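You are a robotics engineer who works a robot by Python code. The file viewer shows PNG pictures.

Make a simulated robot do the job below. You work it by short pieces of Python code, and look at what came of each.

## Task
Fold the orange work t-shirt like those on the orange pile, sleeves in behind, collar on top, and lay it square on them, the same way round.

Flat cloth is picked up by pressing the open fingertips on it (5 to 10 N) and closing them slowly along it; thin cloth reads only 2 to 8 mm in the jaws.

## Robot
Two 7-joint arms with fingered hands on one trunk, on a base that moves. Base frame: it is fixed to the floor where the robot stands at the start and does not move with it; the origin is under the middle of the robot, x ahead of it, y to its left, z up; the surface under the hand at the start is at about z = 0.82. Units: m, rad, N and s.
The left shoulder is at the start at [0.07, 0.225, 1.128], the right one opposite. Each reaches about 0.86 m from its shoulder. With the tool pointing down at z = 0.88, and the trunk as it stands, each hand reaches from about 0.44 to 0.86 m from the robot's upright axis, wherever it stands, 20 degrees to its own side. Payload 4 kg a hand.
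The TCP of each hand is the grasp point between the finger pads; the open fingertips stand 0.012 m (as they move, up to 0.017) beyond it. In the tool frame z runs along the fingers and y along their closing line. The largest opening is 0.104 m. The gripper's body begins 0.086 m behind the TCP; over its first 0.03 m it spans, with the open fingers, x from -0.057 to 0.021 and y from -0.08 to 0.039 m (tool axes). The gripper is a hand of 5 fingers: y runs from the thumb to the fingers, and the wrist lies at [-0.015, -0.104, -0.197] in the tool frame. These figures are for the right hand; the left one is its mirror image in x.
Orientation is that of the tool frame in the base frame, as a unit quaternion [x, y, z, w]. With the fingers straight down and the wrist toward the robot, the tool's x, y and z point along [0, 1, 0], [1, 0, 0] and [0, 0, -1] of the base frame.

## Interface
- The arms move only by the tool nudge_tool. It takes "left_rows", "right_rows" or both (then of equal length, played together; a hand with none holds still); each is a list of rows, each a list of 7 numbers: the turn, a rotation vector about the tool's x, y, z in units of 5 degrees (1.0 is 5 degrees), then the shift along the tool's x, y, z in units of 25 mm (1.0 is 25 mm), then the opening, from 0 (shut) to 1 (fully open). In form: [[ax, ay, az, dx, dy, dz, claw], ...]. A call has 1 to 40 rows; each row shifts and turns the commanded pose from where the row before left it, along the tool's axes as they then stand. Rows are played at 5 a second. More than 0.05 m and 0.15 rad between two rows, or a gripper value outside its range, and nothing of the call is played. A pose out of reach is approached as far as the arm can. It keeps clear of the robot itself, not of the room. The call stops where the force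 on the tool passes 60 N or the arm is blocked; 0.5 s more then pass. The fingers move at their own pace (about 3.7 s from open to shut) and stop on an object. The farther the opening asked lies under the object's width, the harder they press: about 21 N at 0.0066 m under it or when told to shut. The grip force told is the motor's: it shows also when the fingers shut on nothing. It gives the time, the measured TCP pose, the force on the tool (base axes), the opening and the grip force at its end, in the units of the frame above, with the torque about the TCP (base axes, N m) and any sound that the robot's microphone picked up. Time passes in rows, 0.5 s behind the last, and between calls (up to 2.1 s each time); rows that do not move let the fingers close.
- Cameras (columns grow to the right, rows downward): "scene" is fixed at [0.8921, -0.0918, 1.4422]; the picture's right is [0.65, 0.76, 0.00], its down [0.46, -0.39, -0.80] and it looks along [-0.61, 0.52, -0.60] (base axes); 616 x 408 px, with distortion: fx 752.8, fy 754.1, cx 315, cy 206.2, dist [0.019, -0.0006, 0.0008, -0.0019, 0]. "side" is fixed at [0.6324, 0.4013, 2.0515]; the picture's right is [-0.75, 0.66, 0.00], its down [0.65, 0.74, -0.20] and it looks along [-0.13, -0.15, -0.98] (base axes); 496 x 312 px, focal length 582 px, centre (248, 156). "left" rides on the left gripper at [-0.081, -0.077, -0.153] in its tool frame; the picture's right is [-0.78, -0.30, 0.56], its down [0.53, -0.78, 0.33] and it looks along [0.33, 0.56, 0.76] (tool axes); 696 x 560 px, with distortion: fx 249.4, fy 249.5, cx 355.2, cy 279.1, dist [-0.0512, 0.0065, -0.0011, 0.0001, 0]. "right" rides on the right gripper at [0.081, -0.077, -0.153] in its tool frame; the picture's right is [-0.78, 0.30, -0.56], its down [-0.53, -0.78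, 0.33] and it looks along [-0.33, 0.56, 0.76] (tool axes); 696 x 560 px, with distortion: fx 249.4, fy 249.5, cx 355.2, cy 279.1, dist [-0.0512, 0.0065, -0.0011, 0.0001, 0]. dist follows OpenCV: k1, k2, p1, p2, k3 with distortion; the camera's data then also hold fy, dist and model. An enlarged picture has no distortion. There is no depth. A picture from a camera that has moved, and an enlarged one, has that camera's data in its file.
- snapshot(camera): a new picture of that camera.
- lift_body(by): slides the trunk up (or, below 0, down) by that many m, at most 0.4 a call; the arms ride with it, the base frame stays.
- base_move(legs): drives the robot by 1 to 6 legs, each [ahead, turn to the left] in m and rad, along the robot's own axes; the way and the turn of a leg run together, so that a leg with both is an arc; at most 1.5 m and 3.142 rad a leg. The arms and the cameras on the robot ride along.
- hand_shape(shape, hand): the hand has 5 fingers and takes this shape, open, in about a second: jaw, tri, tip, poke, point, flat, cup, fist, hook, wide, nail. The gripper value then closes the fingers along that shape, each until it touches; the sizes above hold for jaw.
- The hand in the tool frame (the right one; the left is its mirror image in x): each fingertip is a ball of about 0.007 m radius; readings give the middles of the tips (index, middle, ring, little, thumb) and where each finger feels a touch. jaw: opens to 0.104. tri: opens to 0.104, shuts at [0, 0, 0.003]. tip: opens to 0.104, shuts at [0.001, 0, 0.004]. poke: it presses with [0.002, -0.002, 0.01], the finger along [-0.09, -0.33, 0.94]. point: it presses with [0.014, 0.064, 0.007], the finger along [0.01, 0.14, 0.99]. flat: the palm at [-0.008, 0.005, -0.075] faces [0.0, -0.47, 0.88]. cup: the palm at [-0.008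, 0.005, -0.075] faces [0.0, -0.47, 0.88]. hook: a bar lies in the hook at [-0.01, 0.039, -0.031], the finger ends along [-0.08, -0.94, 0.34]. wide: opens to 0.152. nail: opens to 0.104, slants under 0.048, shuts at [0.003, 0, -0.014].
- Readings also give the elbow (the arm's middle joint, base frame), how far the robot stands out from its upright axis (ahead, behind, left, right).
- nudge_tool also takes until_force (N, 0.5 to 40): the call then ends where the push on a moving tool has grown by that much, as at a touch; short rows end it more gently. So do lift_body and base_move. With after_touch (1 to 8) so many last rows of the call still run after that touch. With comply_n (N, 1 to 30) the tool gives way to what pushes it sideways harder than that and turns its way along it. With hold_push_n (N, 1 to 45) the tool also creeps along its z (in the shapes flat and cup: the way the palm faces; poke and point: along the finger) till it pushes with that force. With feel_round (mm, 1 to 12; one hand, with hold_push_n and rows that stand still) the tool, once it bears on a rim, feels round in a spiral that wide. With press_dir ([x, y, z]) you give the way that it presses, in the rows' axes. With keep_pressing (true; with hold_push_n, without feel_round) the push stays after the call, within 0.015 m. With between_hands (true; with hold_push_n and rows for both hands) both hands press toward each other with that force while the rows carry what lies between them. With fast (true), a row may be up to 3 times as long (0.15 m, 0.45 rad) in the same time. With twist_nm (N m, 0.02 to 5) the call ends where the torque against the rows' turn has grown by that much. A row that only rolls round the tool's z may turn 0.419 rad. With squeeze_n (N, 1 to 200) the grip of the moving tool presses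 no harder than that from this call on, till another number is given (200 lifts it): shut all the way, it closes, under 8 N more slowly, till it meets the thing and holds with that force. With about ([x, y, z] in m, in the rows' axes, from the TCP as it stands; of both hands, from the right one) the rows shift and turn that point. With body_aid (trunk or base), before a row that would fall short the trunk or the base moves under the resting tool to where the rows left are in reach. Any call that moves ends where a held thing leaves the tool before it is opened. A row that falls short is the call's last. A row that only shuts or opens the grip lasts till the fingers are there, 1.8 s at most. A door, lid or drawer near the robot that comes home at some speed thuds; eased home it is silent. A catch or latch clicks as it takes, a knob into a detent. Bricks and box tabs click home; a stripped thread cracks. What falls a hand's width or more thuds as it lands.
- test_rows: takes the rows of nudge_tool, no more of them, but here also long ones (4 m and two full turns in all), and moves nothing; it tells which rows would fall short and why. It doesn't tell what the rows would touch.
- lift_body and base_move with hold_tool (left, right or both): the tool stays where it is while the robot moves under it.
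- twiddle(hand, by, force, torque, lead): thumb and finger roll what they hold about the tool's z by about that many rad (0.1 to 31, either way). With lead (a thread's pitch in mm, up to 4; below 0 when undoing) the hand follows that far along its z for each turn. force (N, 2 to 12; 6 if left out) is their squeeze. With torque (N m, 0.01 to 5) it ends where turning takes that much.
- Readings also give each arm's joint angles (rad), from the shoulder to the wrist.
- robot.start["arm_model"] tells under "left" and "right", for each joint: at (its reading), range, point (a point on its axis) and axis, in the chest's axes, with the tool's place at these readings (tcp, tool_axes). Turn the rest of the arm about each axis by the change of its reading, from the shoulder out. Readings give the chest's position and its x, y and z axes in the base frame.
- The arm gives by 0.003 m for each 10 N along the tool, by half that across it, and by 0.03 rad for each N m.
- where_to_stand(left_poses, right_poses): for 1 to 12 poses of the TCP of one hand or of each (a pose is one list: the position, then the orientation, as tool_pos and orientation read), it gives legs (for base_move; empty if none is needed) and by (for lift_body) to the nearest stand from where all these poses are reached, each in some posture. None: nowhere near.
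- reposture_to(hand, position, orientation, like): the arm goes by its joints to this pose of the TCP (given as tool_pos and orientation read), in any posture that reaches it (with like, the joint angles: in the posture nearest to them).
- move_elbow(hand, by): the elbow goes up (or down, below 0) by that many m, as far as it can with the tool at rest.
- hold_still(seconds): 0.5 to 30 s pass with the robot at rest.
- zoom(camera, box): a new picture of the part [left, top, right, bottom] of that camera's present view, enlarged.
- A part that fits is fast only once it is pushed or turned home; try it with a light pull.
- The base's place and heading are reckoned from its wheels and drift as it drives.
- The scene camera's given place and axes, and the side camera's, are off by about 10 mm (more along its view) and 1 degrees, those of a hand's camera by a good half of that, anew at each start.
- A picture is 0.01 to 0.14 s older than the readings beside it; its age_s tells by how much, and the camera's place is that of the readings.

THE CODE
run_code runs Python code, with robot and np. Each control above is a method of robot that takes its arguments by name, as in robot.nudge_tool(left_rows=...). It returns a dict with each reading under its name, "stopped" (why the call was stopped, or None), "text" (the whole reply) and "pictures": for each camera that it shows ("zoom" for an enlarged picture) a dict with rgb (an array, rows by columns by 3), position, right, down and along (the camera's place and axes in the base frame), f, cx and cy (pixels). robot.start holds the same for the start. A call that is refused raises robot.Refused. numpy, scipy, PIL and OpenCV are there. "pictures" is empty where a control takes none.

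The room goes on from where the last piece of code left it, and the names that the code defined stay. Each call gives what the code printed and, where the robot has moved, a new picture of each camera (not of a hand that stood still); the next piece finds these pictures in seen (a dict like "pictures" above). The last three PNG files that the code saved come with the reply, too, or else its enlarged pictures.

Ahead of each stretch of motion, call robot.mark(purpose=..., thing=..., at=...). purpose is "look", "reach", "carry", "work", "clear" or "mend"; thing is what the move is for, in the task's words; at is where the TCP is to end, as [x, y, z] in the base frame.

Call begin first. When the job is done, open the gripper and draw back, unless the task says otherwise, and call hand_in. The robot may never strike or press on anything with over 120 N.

Request:
begin()

```text
The code runs in /workdir/runs/start0.
t: 0.0
left_tool_pos: [0.3551, 0.5048, 1.0469]
left_orientation: [0.707, 0.707, 0.0, 0.0]
left_ft_force: [0.0, 0.0, 0.0]
left_ft_torque: [0.0, 0.0, 0.0]
left_width: 0.1037
left_gripper_force: 0.0
left_shape: jaw
left_fingertips: [[-0.0052, 0.0575, 0.0024], [0.0112, 0.0586, 0.0041], [0.0276, 0.06, 0.0001], [0.0435, 0.0569, -0.0186], [0.0003, -0.0585, 0.0018]]
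left_joint angles: [-0.497, 1.185, 1.223, 2.059, 1.456, -1.689, 0.124]
left_elbow: [0.025, 0.538, 1.031]
right_tool_pos: [0.4333, 0.0792, 1.134]
right_orientation: [0.707, 0.707, 0.0, -0.001]
right_ft_force: [0.0, 0.0, 0.0]
right_ft_torque: [0.0, 0.0, 0.0]
right_width: 0.1037
right_gripper_force: 0.1
right_shape: jaw
right_fingertips: [[0.0059, 0.0579, 0.0031], [-0.0102, 0.0596, 0.0034], [-0.0279, 0.0591, -0.0001], [-0.0425, 0.0565, -0.019], [-0.0002, -0.0594, 0.0028]]
right_joint angles: [2.133, 0.122, -1.466, 1.766, 1.508, -1.677, 1.637]
right_elbow: [0.348, -0.246, 1.306]
trunk travel left (down, up): [-0.623, 0.317]
robot x, y, heading: [-0.0009, -0.0022, 0.002]
stands out: [0.51, 0.27, 0.6, 0.31]
chest position: [0.0001, 0.0002, 1.1283]
chest axes: [[1.0, -0.0001, -0.0001], [0.0001, 1.0, -0.0002], [0.0001, 0.0002, 1.0]]
at 0 s; pictures: scene, right, left, side
```

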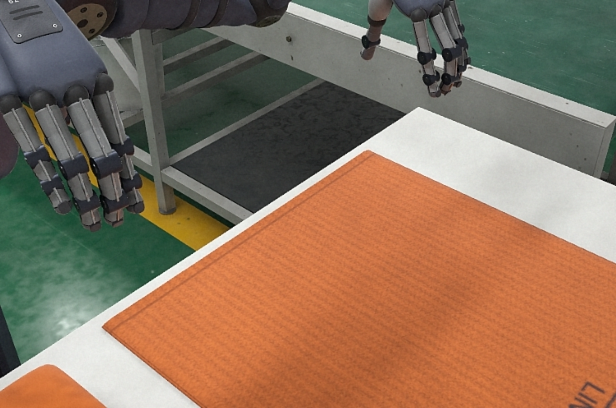

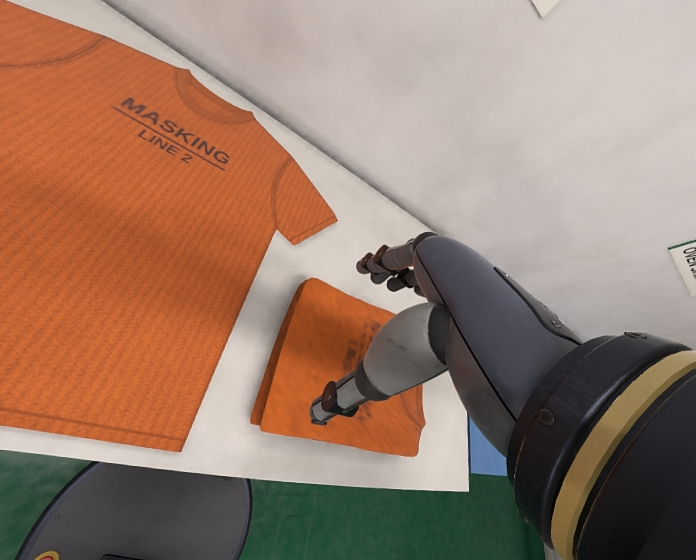

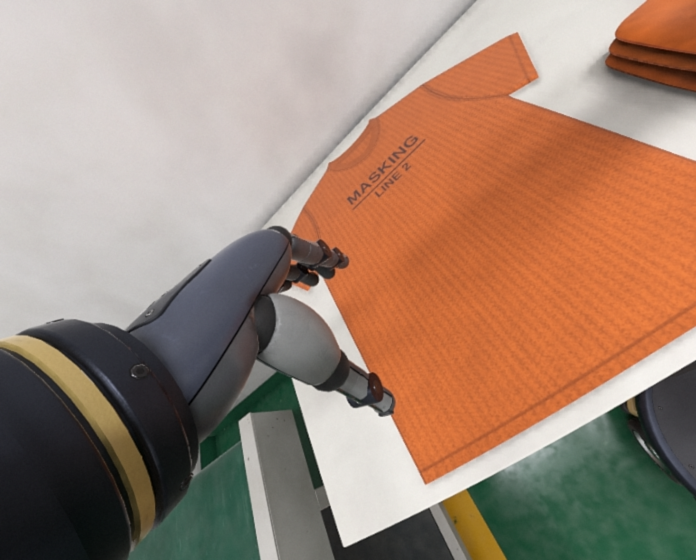

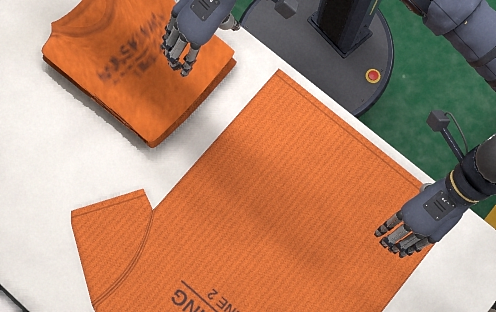

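```python
import numpy as np, cv2
from PIL import Image
print(robot.start.keys())
for k,p in robot.start['pictures'].items():
    print(k,{kk:(vv if kk!='rgb' else vv.shape) for kk,vv in p.items()})
print(robot.start['arm_model'])
for k,p in robot.start['pictures'].items():
    Image.fromarray(p['rgb']).resize((p['rgb'].shape[1]*2,p['rgb'].shape[0]*2),Image.LANCZOS).save(f'{k}0.png')
```

```text
dict_keys(['stopped', 'text', 't', 'left_tool_pos', 'left_orientation', 'left_ft_force', 'left_ft_torque', 'left_width', 'left_gripper_force', 'left_shape', 'left_fingertips', 'left_joint angles', 'left_elbow', 'right_tool_pos', 'right_orientation', 'right_ft_force', 'right_ft_torque', 'right_width', 'right_gripper_force', 'right_shape', 'right_fingertips', 'right_joint angles', 'right_elbow', 'trunk travel left (down, up)', 'robot x, y, heading', 'stands out', 'chest position', 'chest axes', 'pictures', 'arm_model'])
scene {'position': array([ 0.8921, -0.0918,  1.4422]), 'right': array([0.6485, 0.7612, 0.    ]), 'down': array([ 0.4564, -0.3888, -0.8003]), 'along': array([-0.6092,  0.519 , -0.5996]), 'f': 752.8, 'cx': 315.0, 'cy': 206.2, 'fy': 754.1, 'dist': array([ 0.019 , -0.0006,  0.0008, -0.0019,  0.    ]), 'model': 'radial', 'age_s': 0.041, 'rgb': (408, 616, 3)}
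right {'position': array([0.3573, 0.1604, 1.287 ]), 'right': array([ 0.2963, -0.7772,  0.5552]), 'down': array([-0.7764, -0.5345, -0.3339]), 'along': array([ 0.5563, -0.3321, -0.7617]), 'f': 249.4, 'cx': 355.2, 'cy': 279.1, 'fy': 249.5, 'dist': array([-0.0512,  0.0065, -0.0011,  0.0001,  0.    ]), 'model': 'radial', 'age_s': 0.041, 'rgb': (560, 696, 3)}
left {'position': array([0.2774, 0.4231, 1.2   ]), 'right': array([-0.2948, -0.7763, -0.5572]), 'down': array([-0.7762,  0.5346, -0.3342]), 'along': array([ 0.5573,  0.334 , -0.7601]), 'f': 249.4, 'cx': 355.2, 'cy': 279.1, 'fy': 249.5, 'dist': array([-0.0512,  0.0065, -0.0011,  0.0001,  0.    ]), 'model': 'radial', 'age_s': 0.021, 'rgb': (560, 696, 3)}
side {'position': array([0.6324, 0.4013, 2.0515]), 'right': array([-0.7526,  0.6585,  0.    ]), 'down': array([ 0.645 ,  0.7372, -0.2016]), 'along': array([-0.1327, -0.1517, -0.9795]), 'f': 582.2, 'cx': 248.0, 'cy': 156.0, 'age_s': 0.022, 'rgb': (312, 496, 3)}
{'left': {'at': [-0.49724, 1.18473, 1.2233, 2.05914, 1.45578, -1.68913, 0.12322], 'range': [[-1.15192, 2.96706], [-0.40143, 2.56563], [-2.56563, 2.56563], [0.03491, 2.51327], [-2.86234, 2.86234], [-2.00713, 2.00713], [-3.00197, 3.00197]], 'point': [[0.0699, 0.1547, 0.0001], [0.0699, 0.2247, 0.0001], [0.0521, 0.3165, -0.0326], [0.0249, 0.5375, -0.097], [0.0994, 0.5451, -0.0289], [0.2503, 0.5194, 0.1161], [0.2834, 0.5194, 0.0722]], 'axis': [[0.0, -1.0, -0.0002], [0.879, 0.0001, -0.4769], [0.1796, -0.9265, 0.3307], [0.6759, -0.1281, -0.7257], [-0.7154, 0.1222, -0.6879], [-0.0981, -0.9924, -0.0742], [-0.6025, -0.0002, 0.7981]], 'slides': [False, False, False, False, False, False, False], 'tcp': [0.3549, 0.5044, -0.081], 'tool_axes': [[0.0, 1.0, 0.0002], [1.0, 0.0, 0.0009], [0.0009, 0.0002, -1.0]]}, 'right': {'at': [2.13209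, 0.12217, -1.46677, 1.76558, 1.50727, -1.67639, 1.63677], 'range': [[-1.15192, 2.96706], [-0.40143, 2.56563], [-2.56563, 2.56563], [0.03491, 2.51327], [-2.86234, 2.86234], [-2.00713, 2.00713], [-3.00197, 3.00197]], 'point': [[0.0699, -0.1553, 0.0], [0.0699, -0.2253, 0.0], [0.1531, -0.2373, 0.0523], [0.3481, -0.2458, 0.1774], [0.3532, -0.1459, 0.1931], [0.3287, 0.0632, 0.2032], [0.3618, 0.0633, 0.1592]], 'axis': [[0.0, -1.0, -0.0002], [0.5324, 0.0002, -0.8465], [0.8402, -0.122, 0.5284], [-0.5402, -0.1033, 0.8351], [-0.1162, 0.9921, 0.0476], [0.7974, 0.0646, 0.5999], [0.601, 0.0024, -0.7992]], 'slides': [False, False, False, False, False, False, False], 'tcp': [0.433, 0.0788, 0.0059], 'tool_axes': [[-0.0004, 1.0, 0.0027], [1.0, 0.0004, -0.001], [-0.001, 0.0027, -1.0]]}}
at 0 s; pictures: right0.png, left0.png, side0.png
```

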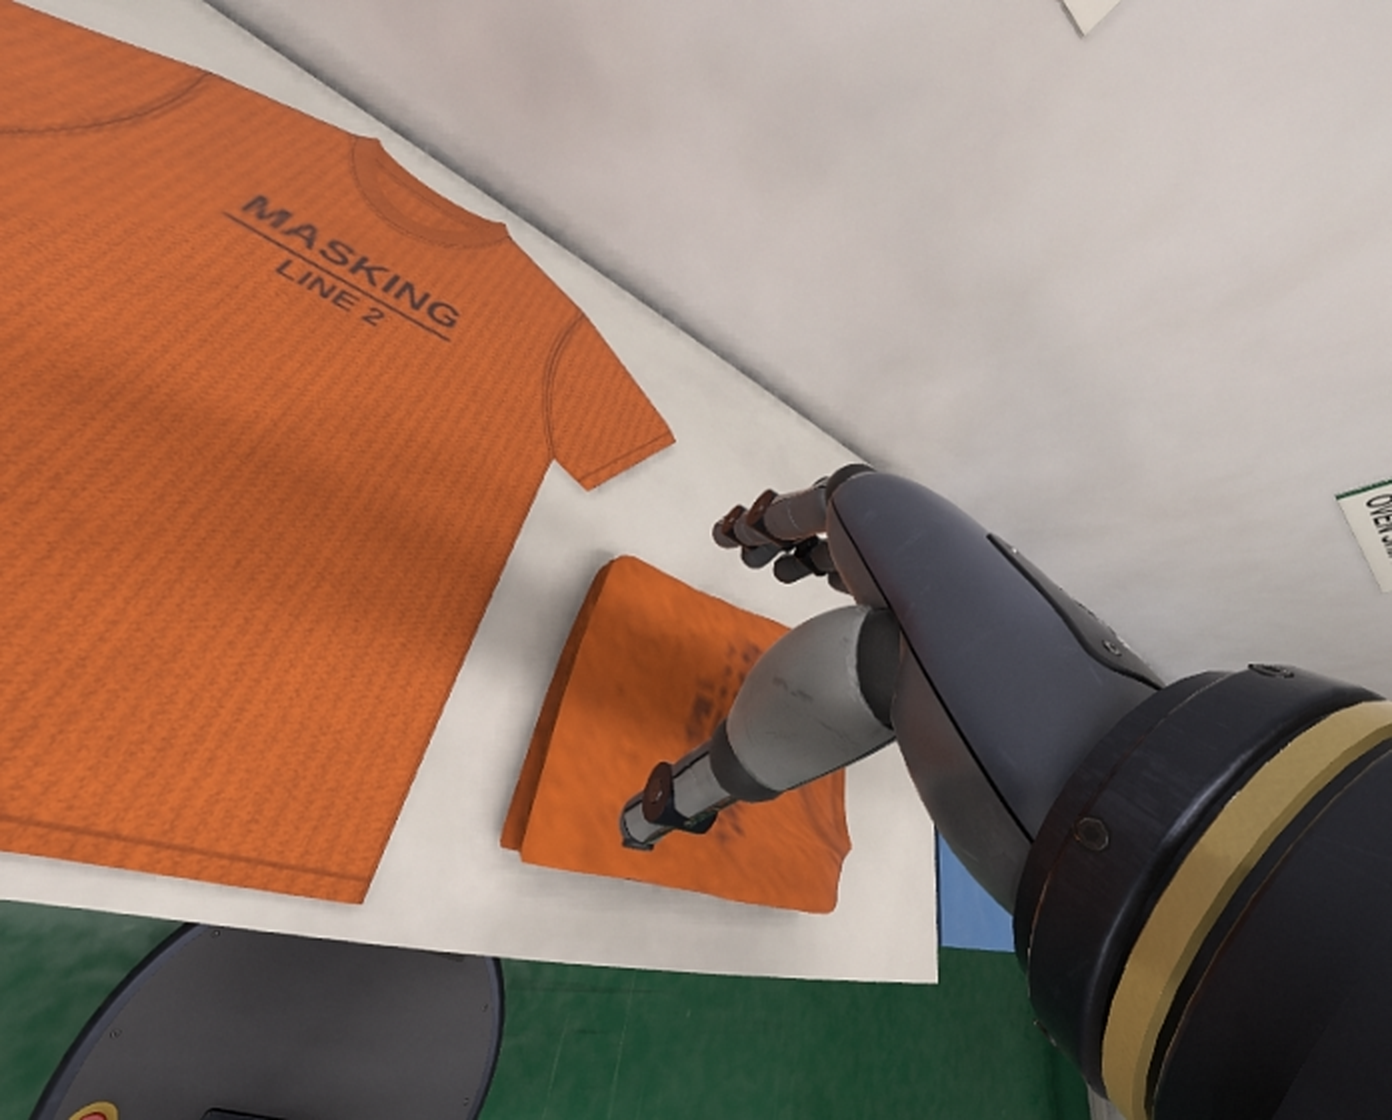

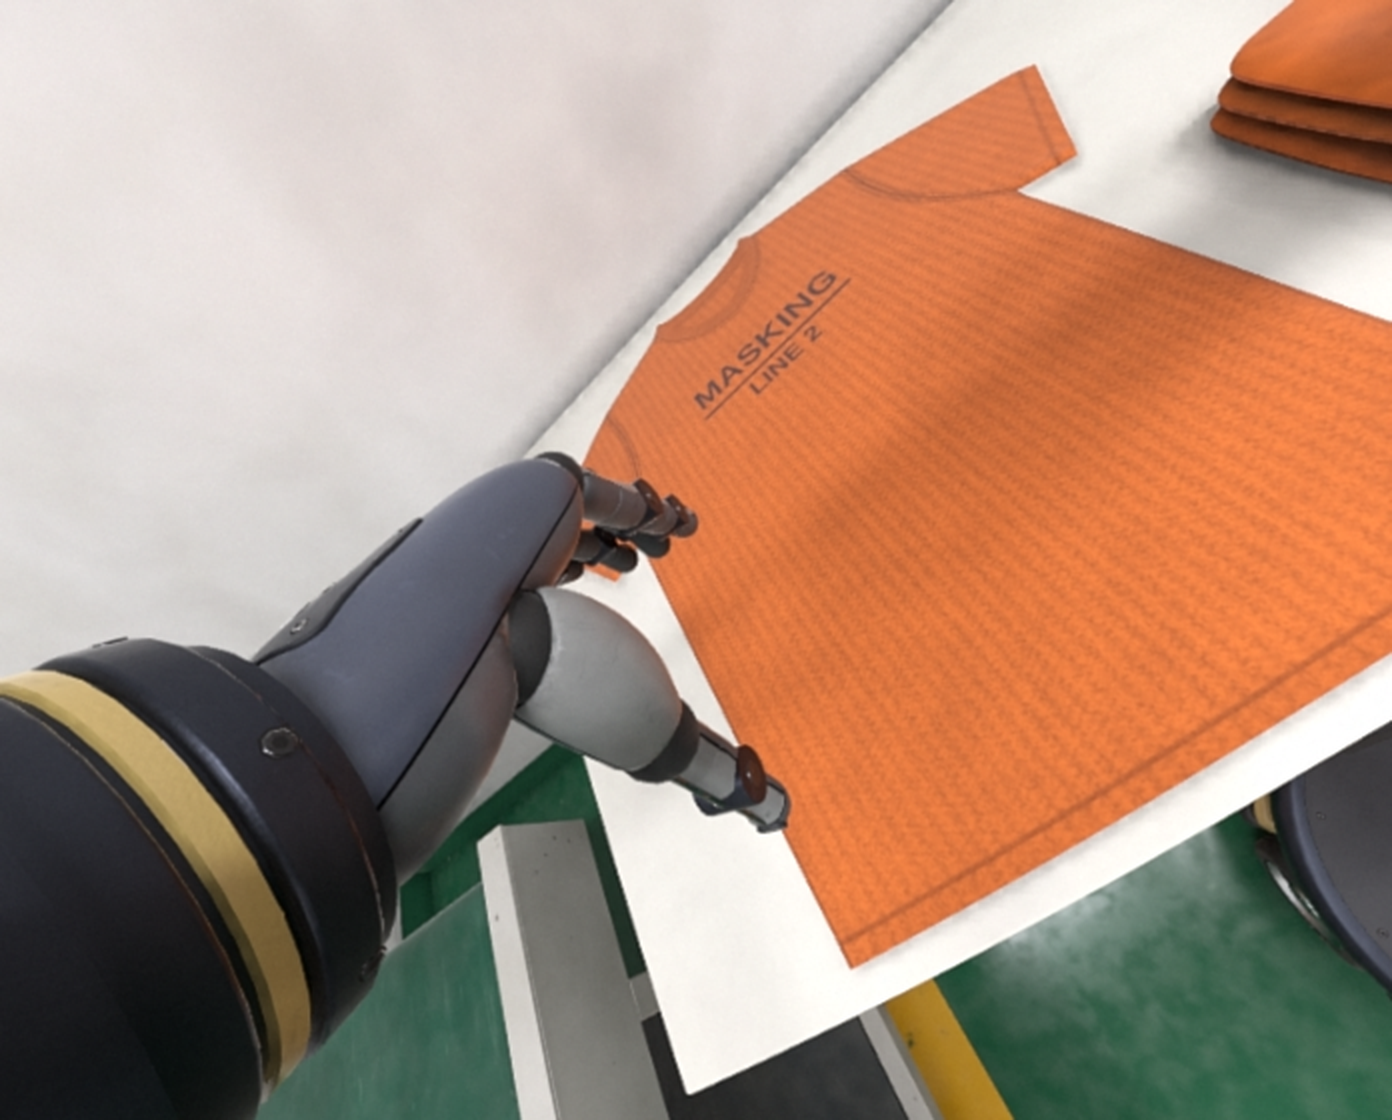

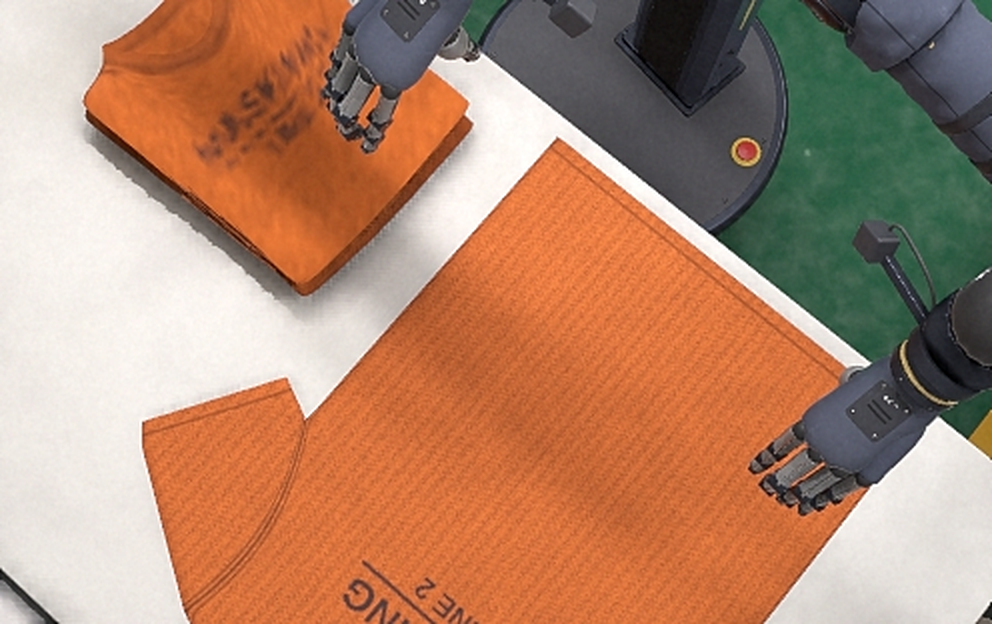

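```python
def proj(p,P):
    P=np.asarray(P,float); d=P-p['position']
    x=d@p['right']; y=d@p['down']; z=d@p['along']
    zz=np.where(z>1e-3,z,np.nan)
    a=x/zz;b=y/zz
    if 'dist' in p and p['dist'] is not None:
        k1,k2,p1,p2,k3=p['dist']; r2=a*a+b*b
        s=1+k1*r2+k2*r2**2+k3*r2**3
        a,b=a*s+2*p1*a*b+p2*(r2+2*a*a), b*s+p1*(r2+2*b*b)+2*p2*a*b
        a=np.where(r2<5,a,np.nan)
    return np.stack([p['cx']+p['f']*a,p['cy']+p.get('fy',p['f'])*b],-1)
def ray(p,u,v):
    K=np.array([[p['f'],0,p['cx']],[0,p.get('fy',p['f']),p['cy']],[0,0,1]])
    d=np.array(p['dist']) if 'dist' in p and p['dist'] is not None else np.zeros(5)
    q=cv2.undistortPointsIter(np.array([[[u,v]]],float),K,d,None,None,(3,100,1e-9))[0,0]
    r=q[0]*p['right']+q[1]*p['down']+p['along']; return r/np.linalg.norm(r)
def bp(p,u,v,z=0.82):
    r=ray(p,u,v); t=(z-p['position'][2])/r[2]; return p['position']+t*r
def tri(obs):
    A=np.zeros((3,3));b=np.zeros(3)
    for p,u,v in obs:
        r=ray(p,u,v);M=np.eye(3)-np.outer(r,r);A+=M;b+=M@p['position']
    X=np.linalg.solve(A,b)
    return X,[float(np.linalg.norm(np.cross(X-p['position'],ray(p,u,v)))) for p,u,v in obs]
def ortho(p,z=0.82,x0=0.15,x1=1.15,y0=-0.55,y1=0.85,s=900,grid=True):
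    H=int((x1-x0)*s);W=int((y1-y0)*s)
    X=x1-(np.arange(H)+.5)/s;Y=y1-(np.arange(W)+.5)/s
    P=np.stack(np.broadcast_arrays(X[:,None],Y[None,:],z),-1)
    uv=np.nan_to_num(proj(p,P),nan=-10).astype(np.float32)
    im=cv2.remap(p['rgb'],uv[...,0],uv[...,1],cv2.INTER_CUBIC)
    if grid:
        ov=im.copy()
        for x in np.arange(np.ceil(x0*10)/10,x1,0.1):
            r=int((x1-x)*s);cv2.line(ov,(0,r),(W,r),(0,120,255),1);cv2.putText(im,f'{x:.1f}',(2,r-2),0,0.5,(0,0,255),1);cv2.putText(ov,f'{x:.1f}',(2,r-2),0,0.5,(0,0,255),1)
        for y in np.arange(np.ceil(y0*10)/10,y1,0.1):
            c=int((y1-y)*s);cv2.line(ov,(c,0),(c,H),(0,120,255),1);cv2.putText(im,f'{y:.1f}',(c+2,14),0,0.5,(0,0,255),1);cv2.putText(ov,f'{y:.1f}',(c+2,14),0,0.5,(0,0,255),1)
        im=cv2.addWeighted(im,.55,ov,.45,0)
    return im
P0=robot.start['pictures']
for k in ['right','left','side']:
    Image.fromarray(ortho(P0[k])).save(f'o_{k}.png')
```

```text
at 0 s; pictures: o_right.png, o_left.png, o_side.png
```

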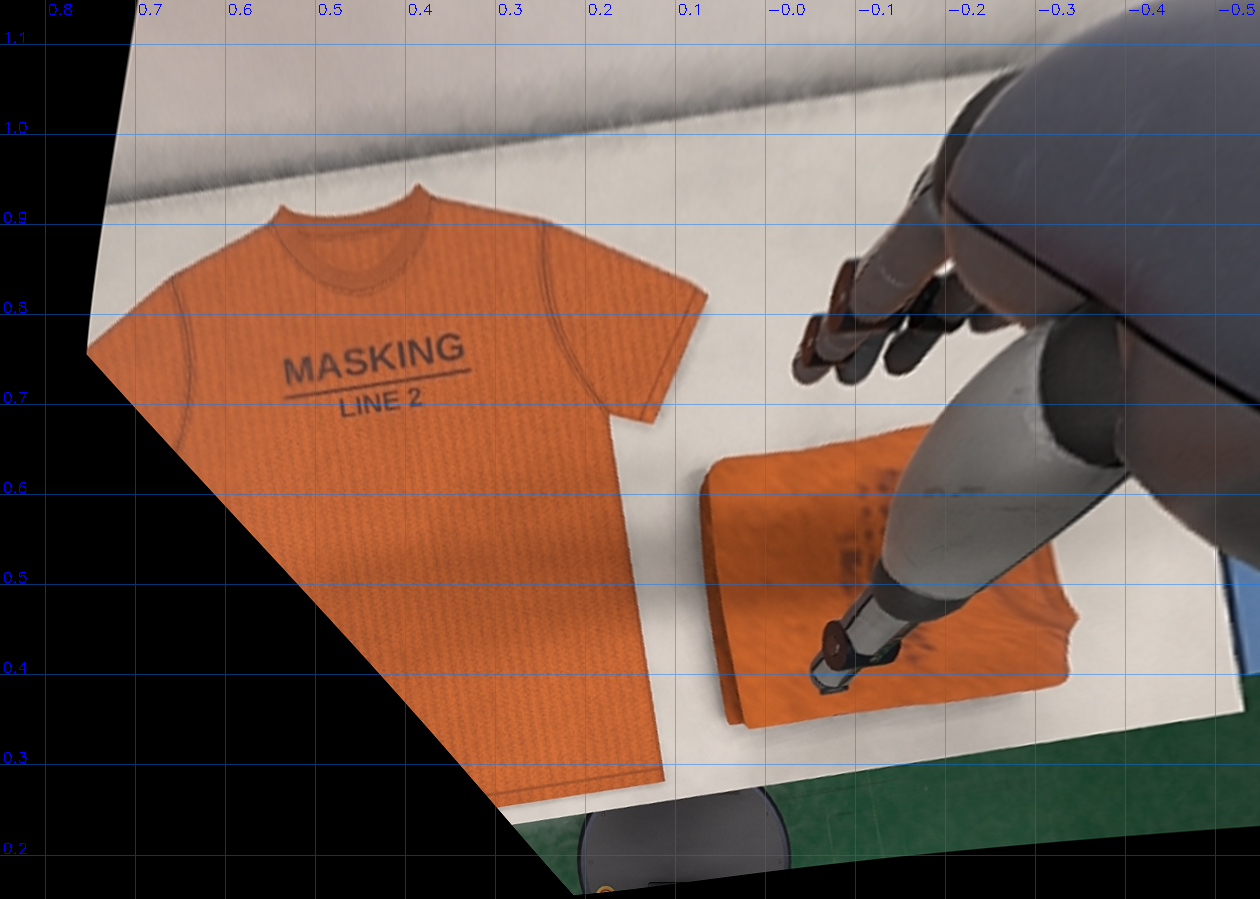

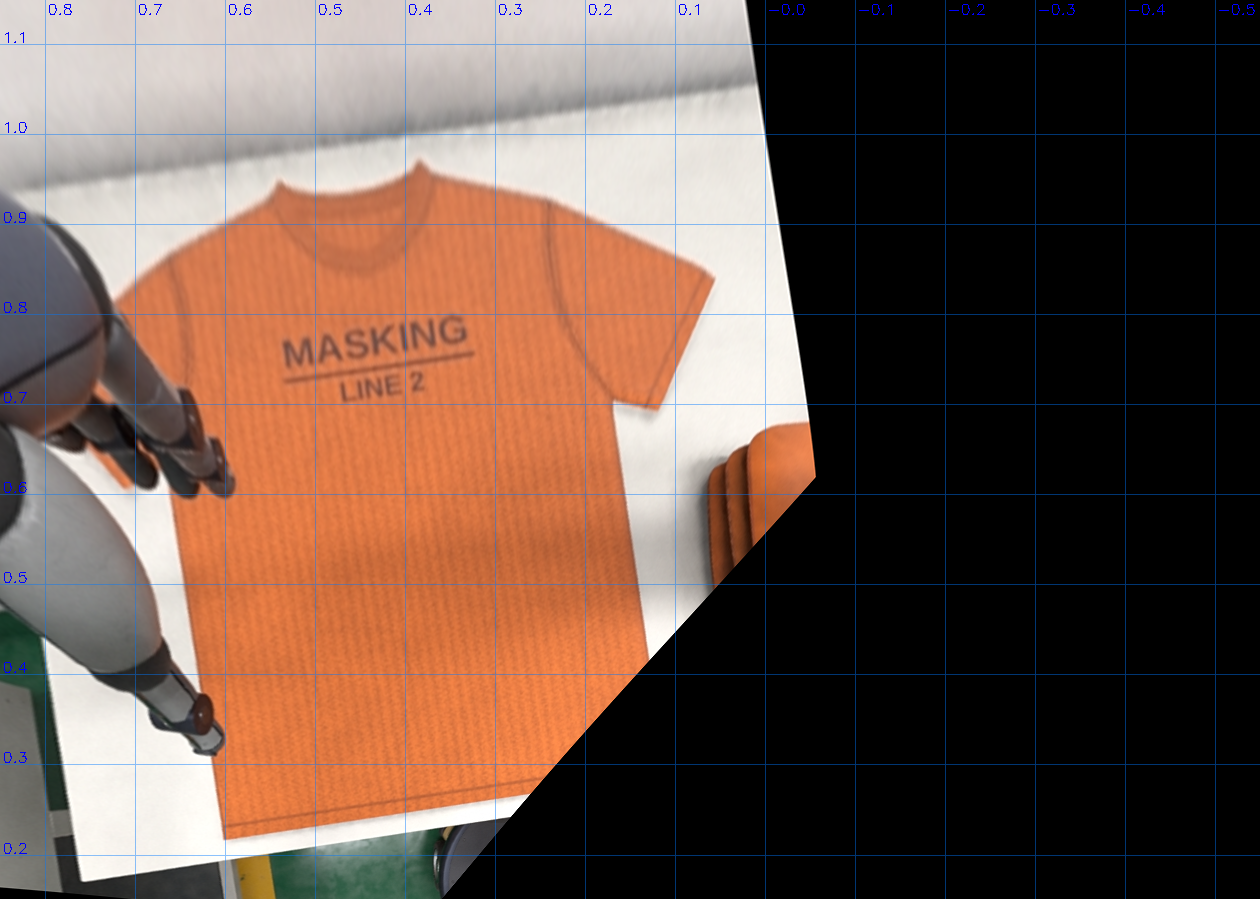

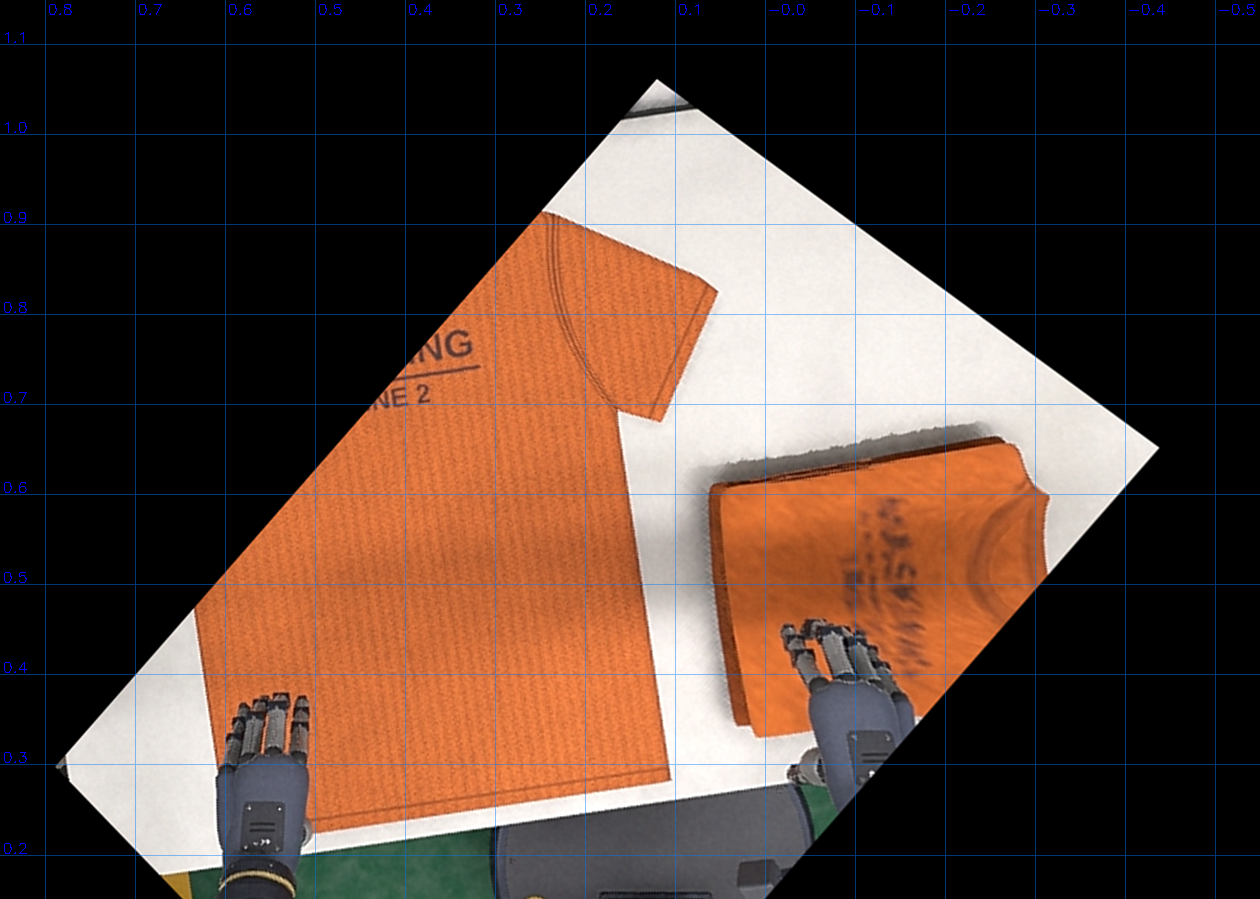

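```python
Z={}
Z['side_pile']=robot.zoom(camera='side',box=[30,0,260,160])['pictures']['zoom']
Z['left_pile']=robot.zoom(camera='left',box=[580,0,696,110])['pictures']['zoom']
Z['right_pile']=robot.zoom(camera='right',box=[235,265,445,475])['pictures']['zoom']
for k,p in Z.items(): print(k,{kk:(vv if kk!='rgb' else vv.shape) for kk,vv in p.items()})
```

```text
side_pile {'position': array([0.6324, 0.4013, 2.0515]), 'right': array([-0.7526,  0.6585,  0.    ]), 'down': array([ 0.645 ,  0.7372, -0.2016]), 'along': array([-0.1327, -0.1517, -0.9795]), 'f': 1135.3, 'cx': 448.9, 'cy': 304.2, 'age_s': 0.022, 'rgb': (312, 496, 3)}
left_pile {'position': array([0.2774, 0.4231, 1.2   ]), 'right': array([-0.2948, -0.7763, -0.5572]), 'down': array([-0.7762,  0.5346, -0.3342]), 'along': array([ 0.5573,  0.334 , -0.7601]), 'f': 1087.0, 'cx': -995.0, 'cy': 1342.3, 'age_s': 0.021, 'rgb': (562, 696, 3)}
right_pile {'position': array([0.3573, 0.1604, 1.287 ]), 'right': array([ 0.2963, -0.7772,  0.5552]), 'down': array([-0.7764, -0.5345, -0.3339]), 'along': array([ 0.5563, -0.3321, -0.7617]), 'f': 639.1, 'cx': 389.3, 'cy': 36.3, 'age_s': 0.041, 'rgb': (562, 696, 3)}
at 0 s; pictures: 002_zoom.png, 003_zoom.png, 004_zoom.png
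```

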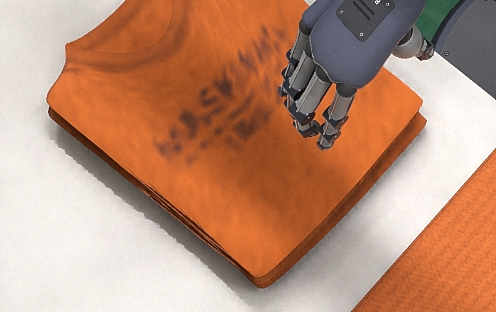

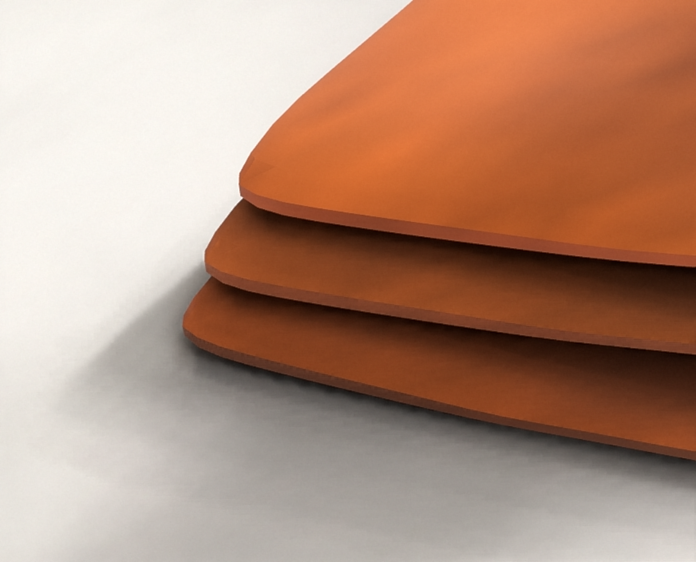

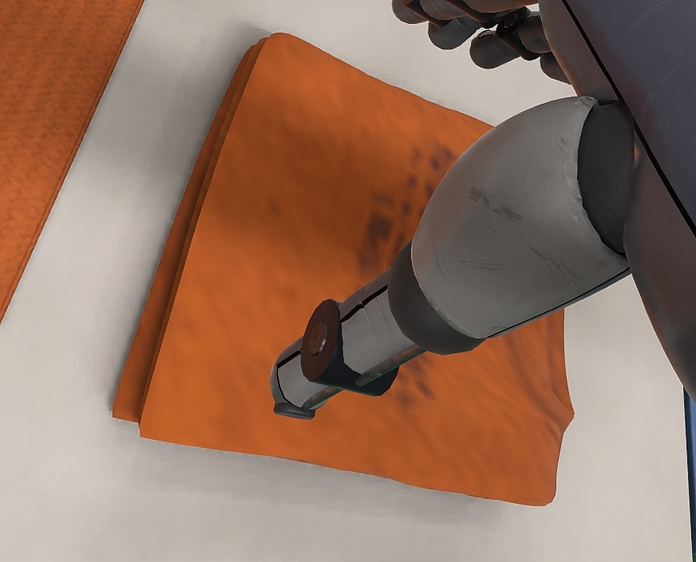

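```python
def rect(p,c,ang,z,w,h,s=2000):
    # image up = direction ang in base frame
    up=np.array([np.cos(ang),np.sin(ang),0]);rt=np.array([np.sin(ang),-np.cos(ang),0])
    H=int(h*s);W=int(w*s)
    a=(H/2-(np.arange(H)+.5))/s;b=((np.arange(W)+.5)-W/2)/s
    P=np.array([c[0],c[1],z])+a[:,None,None]*up+b[None,:,None]*rt
    uv=np.nan_to_num(proj(p,P),nan=-10).astype(np.float32)
    return cv2.remap(p['rgb'],uv[...,0],uv[...,1],cv2.INTER_CUBIC)
z2=robot.zoom(camera='side',box=[60,0,190,100])['pictures']['zoom']
z3=robot.zoom(camera='right',box=[90,50,290,200])['pictures']['zoom']
a=rect(z2,(0.5,-0.12),np.radians(-81),0.87,0.4,0.4,1700)
b=rect(z3,(0.78,0.44),np.radians(8.5),0.82,0.4,0.4,1700)
Image.fromarray(np.hstack([a,b])).save('cmp.png')
Image.fromarray(z2['rgb']).resize((992,624),Image.LANCZOS).save('z2.png')
Image.fromarray(z3['rgb']).save('z3.png')
```

```text
at 0 s; pictures: cmp.png, z2.png, z3.png
```

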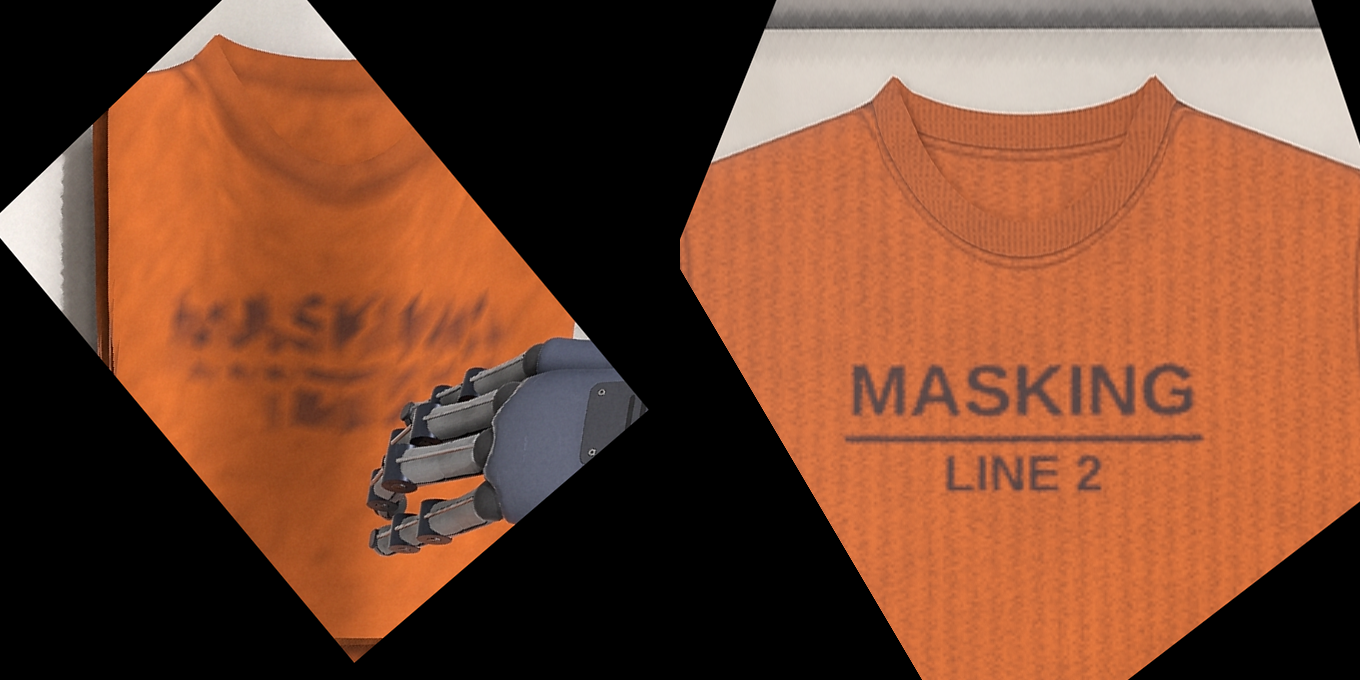

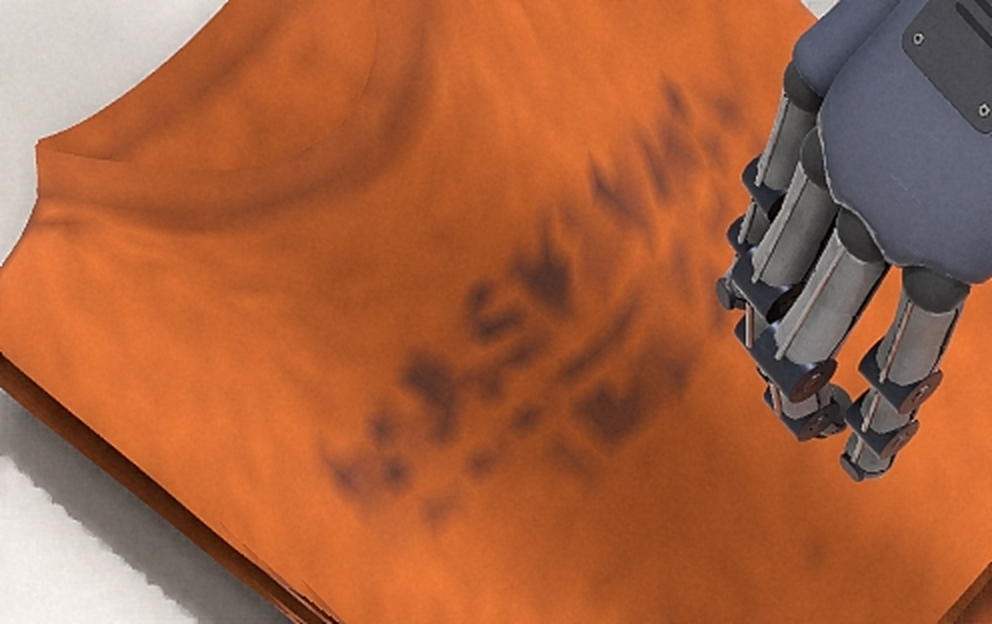

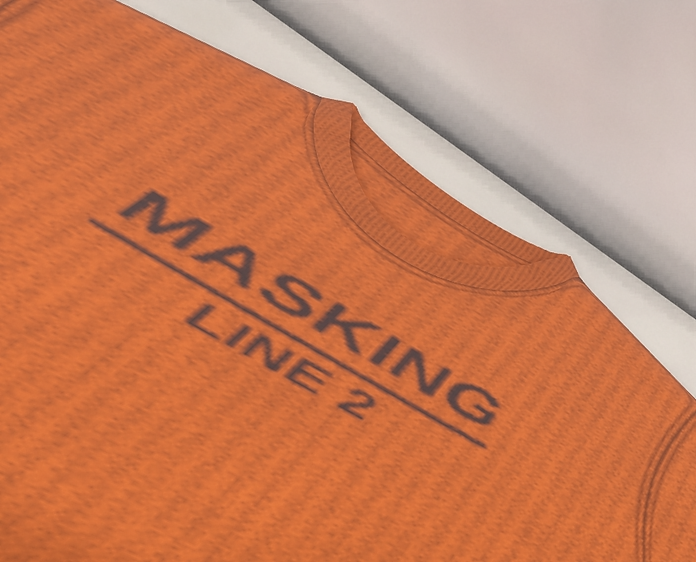

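```python
a=robot.zoom(camera='scene',box=[80,290,180,360])['pictures']['zoom']
b=robot.zoom(camera='left',box=[390,420,490,500])['pictures']['zoom']
c=robot.zoom(camera='left',box=[480,20,580,110])['pictures']['zoom']
```

```text
at 0 s; pictures: 007_zoom.png, 008_zoom.png, 009_zoom.png
```

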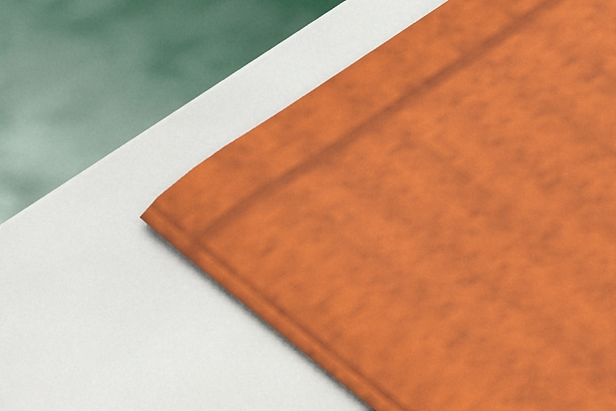

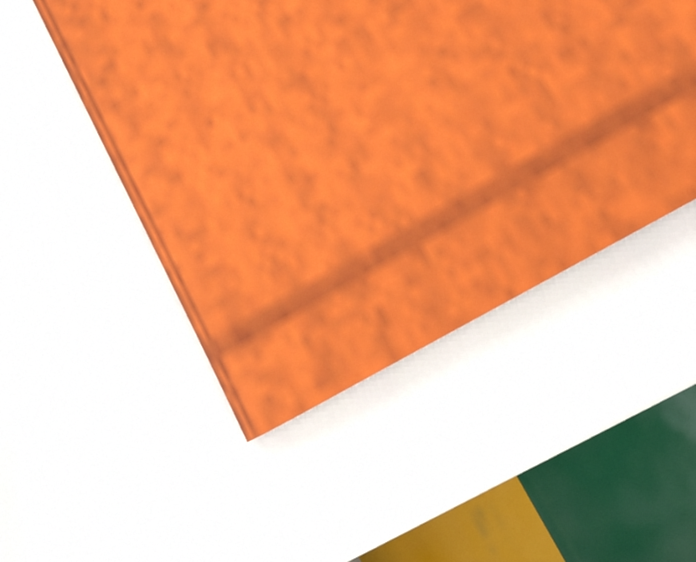

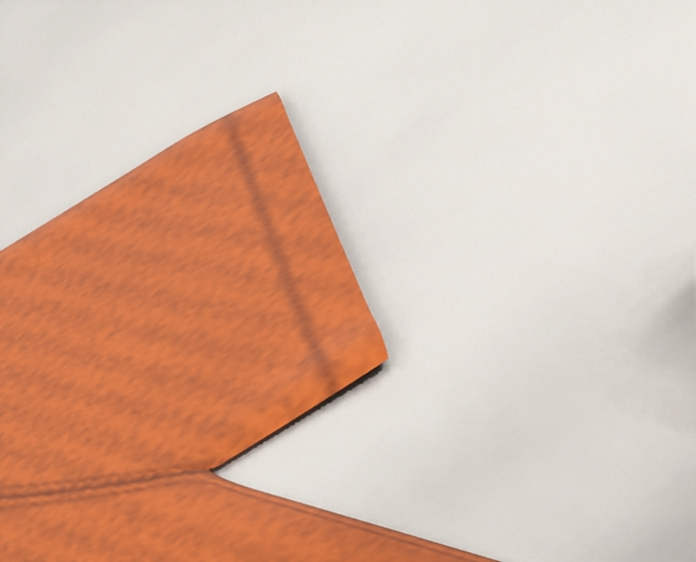

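```python
from scipy.optimize import least_squares
from scipy.spatial.transform import Rotation as Rot
h=lambda u,v:((u+.5)/2-.5,(v+.5)/2-.5)
OBS={'right':dict(hemR=h(362,904),armR=h(555,460),slRl=h(590,491),slRu=h(676,440),colR=h(505,224),colL=h(377,139),tabR=h(938,983),ulL=h(223,212),ulR=h(451,340),shR=h(586,316),shL=h(208,72)),
'left':dict(hemL=h(852,968),tabL=h(688,1094),armR=h(1018,191),slRl=h(1077,153),slRu=h(1034,65),colR=h(752,236),colL=h(658,324),ulL=h(705,418),ulR=h(850,279),shR=h(845,168),slLl=h(616,581)),
'side':dict(hemR=h(557,138),armR=h(306,419),slRl=h(288,378),slRu=h(142,423),ulR=h(363,562),shR=h(186,610)),
'scene':dict(hemR=(102,327),hemL=(368,150),tabL=(419,107))}
names=sorted({n for o in OBS.values() for n in o}); cams=list(OBS)
def corr(p,d):
    q=dict(p);R=np.stack([p['right'],p['down'],p['along']],1)
    R2=R@Rot.from_rotvec(d[:3]).as_matrix()
    q['right'],q['down'],q['along']=R2.T;q['position']=p['position']+R@d[3:];return q
def res(x):
    zt=x[0];r=[(zt-0.82)/0.005]
    for i,c in enumerate(cams):
        d=x[1+6*i:7+6*i];q=corr(P0[c],d);k=0.55 if c in('left','right') else 1
        r+=list(d[:3]/(np.radians(0.7)*k))+list(d[3:]/(np.array([.007,.007,.012])*k))
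        for n,uv in OBS[c].items():
            j=25+2*names.index(n);X=[x[j],x[j+1],zt+(0 if n.startswith('tab') else 0.004)]
            r+=list((proj(q,X)-uv)/0.7)
    return np.array(r)
x0=np.zeros(25+2*len(names));x0[0]=.82
for j,n in enumerate(names):
    c=[c for c in cams if n in OBS[c]][0];x0[25+2*j:27+2*j]=bp(P0[c],*OBS[c][n])[:2]
s=least_squares(res,x0);x=s.x
print('zt',x[0],'cost',s.cost)
CD={c:x[1+6*i:7+6*i] for i,c in enumerate(cams)}
for c in cams: print(c,np.degrees(CD[c][:3]).round(2),(CD[c][3:]*1000).round(1))
PT={n:x[25+2*j:27+2*j] for j,n in enumerate(names)}
d=PT['tabL']-PT['tabR'];print('table ang',np.degrees(np.arctan2(-d[0],d[1])),np.linalg.norm(d))
d=PT['hemL']-PT['hemR'];print('hem ang',np.degrees(np.arctan2(-d[0],d[1])),np.linalg.norm(d))
O=(PT['hemL']+PT['hemR'])/2;d=(PT['colL']+PT['colR'])/2-O;ANG=np.arctan2(d[1],d[0]);print('axis',np.degrees(ANG),O)
U=np.array([np.cos(ANG),np.sin(ANG)]);V=np.array([-U[1],U[0]])
uv=lambda p:np.array([(np.array(p[:2])-O)@U,(np.array(p[:2])-O)@V])
for n in names: print(n,PT[n].round(4),uv(PT[n]).round(4))
print('robot',uv([0,0]))
```

```text
zt 0.820705281608761 cost 22.115367245623748
right [-0.12  0.17  0.41] [ 1.  -3.   1.5]
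left [-0.25  0.14 -0.08] [ 2.3  2.6 -4.5]
side [-0.15  0.11  0.07] [-0.2  0.9  3. ]
scene [-0.02 -0.06 -0.44] [ 1.5  1.1 -1.2]
table ang 8.661832075648798 1.3020789220032045
hem ang 9.060400645230825 0.4887849067430049
axis 8.249289771476588 [0.24842473 0.35393647]
armR [0.6922 0.1699] [ 0.4128 -0.2458]
colL [0.927  0.5327] [0.6972 0.0795]
colR [0.9425 0.3742] [ 0.6898 -0.0795]
hemL [0.2099 0.5953] [-0.0035  0.2444]
hemR [0.2869 0.1126] [ 0.0035 -0.2444]
shL [0.8463 0.654 ] [0.6347 0.2111]
shR [0.9088 0.2397] [ 0.6371 -0.2078]
slLl [0.594 0.705] [0.3924 0.2979]
slRl [0.6816 0.1214] [ 0.3953 -0.2923]
slRu [0.8254 0.0602] [ 0.5288 -0.3735]
tabL [0.1627 0.7561] [-0.0272  0.4103]
tabR [ 0.3588 -0.5312] [-0.0178 -0.8918]
ulL [0.7131 0.5305] [0.4852 0.1081]
ulR [0.7432 0.3226] [ 0.4851 -0.102 ]
robot [-0.29663725 -0.31463028]
at 0 s; pictures: none, as the robot has not moved
```

```python
ANG=np.radians(8.5);U=np.array([np.cos(ANG),np.sin(ANG)]);V=np.array([-U[1],U[0]])
def W(u,v,z=0.82): p=O+u*U+v*V; return np.array([p[0],p[1],z])
def UV(p): return np.array([(np.array(p[:2])-O)@U,(np.array(p[:2])-O)@V]+([p[2]] if len(p)>2 else []))
def cc(name,p): return corr(p,CD[name])
def top(p,z=0.824,u0=-0.1,u1=0.8,v0=-0.85,v1=0.5,s=1000,grid=True):
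    H=int((u1-u0)*s);Wd=int((v1-v0)*s)
    uu=u1-(np.arange(H)+.5)/s;vv=v1-(np.arange(Wd)+.5)/s
    XY=O+uu[:,None,None]*U+vv[None,:,None]*V
    P=np.concatenate([XY,np.full((H,Wd,1),z)],-1)
    q=np.nan_to_num(proj(p,P),nan=-10).astype(np.float32)
    im=cv2.remap(p['rgb'],q[...,0],q[...,1],cv2.INTER_CUBIC)
    if grid:
        ov=im.copy()
        for a in np.arange(np.ceil(u0*10)/10,u1,0.1):
            r=int(round((u1-a)*s));cv2.line(ov,(0,r),(Wd,r),(0,120,255),1)
            for t in(im,ov):cv2.putText(t,f'{a:.1f}',(2,r-2),0,0.5,(0,0,255),1)
        for a in np.arange(np.ceil(v0*10)/10,v1,0.1):
            c=int(round((v1-a)*s));cv2.line(ov,(c,0),(c,H),(0,120,255),1)
            for t in(im,ov):cv2.putText(t,f'{a:.1f}',(c+2,14),0,0.5,(0,0,255),1)
        im=cv2.addWeighted(im,.6,ov,.4,0)
    return im
sp=cc('side',Z['side_pile']);rp=cc('right',Z['right_pile']);lp=cc('left',Z['left_pile'])
for n,obs in dict(farfold=[(sp,260,277),(rp,275,34),(lp,241,183)],nearfold=[(sp,422,99),(rp,140,436)],farfold_rl=[(rp,275,34),(lp,241,183)]).items():
    X,e=tri(obs);print(n,UV(X).round(4),np.round(e,4))
for z in(0.86,0.87,0.88):
    print(z,'near collar corner',UV(bp(rp,551,503,z)).round(3),'near collar tip',UV(bp(rp,575,414,z)).round(3),'far collar corner',UV(bp(sp,47,98,z)).round(3),'far collar tip',UV(bp(sp,66,44,z)).round(3))
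Image.fromarray(np.hstack([top(sp,0.87,-0.05,0.4,-0.75,-0.25,1400),top(rp,0.87,-0.05,0.4,-0.75,-0.25,1400)])).save('pile.png')
```

```text
farfold [ 0.3103 -0.3359  0.8719] [0.0011 0.001  0.0008]
nearfold [ 0.0485 -0.3308  0.8762] [0.0016 0.0016]
farfold_rl [ 0.3109 -0.3371  0.8711] [0.0006 0.0006]
0.86 near collar corner [ 0.044 -0.66   0.86 ] near collar tip [ 0.108 -0.685  0.86 ] far collar corner [ 0.311 -0.655  0.86 ] far collar tip [ 0.251 -0.683  0.86 ]
0.87 near collar corner [ 0.045 -0.65   0.87 ] near collar tip [ 0.107 -0.674  0.87 ] far collar corner [ 0.312 -0.649  0.87 ] far collar tip [ 0.253 -0.678  0.87 ]
0.88 near collar corner [ 0.046 -0.639  0.88 ] near collar tip [ 0.107 -0.662  0.88 ] far collar corner [ 0.312 -0.644  0.88 ] far collar tip [ 0.254 -0.672  0.88 ]
at 0 s; pictures: pile.png
```

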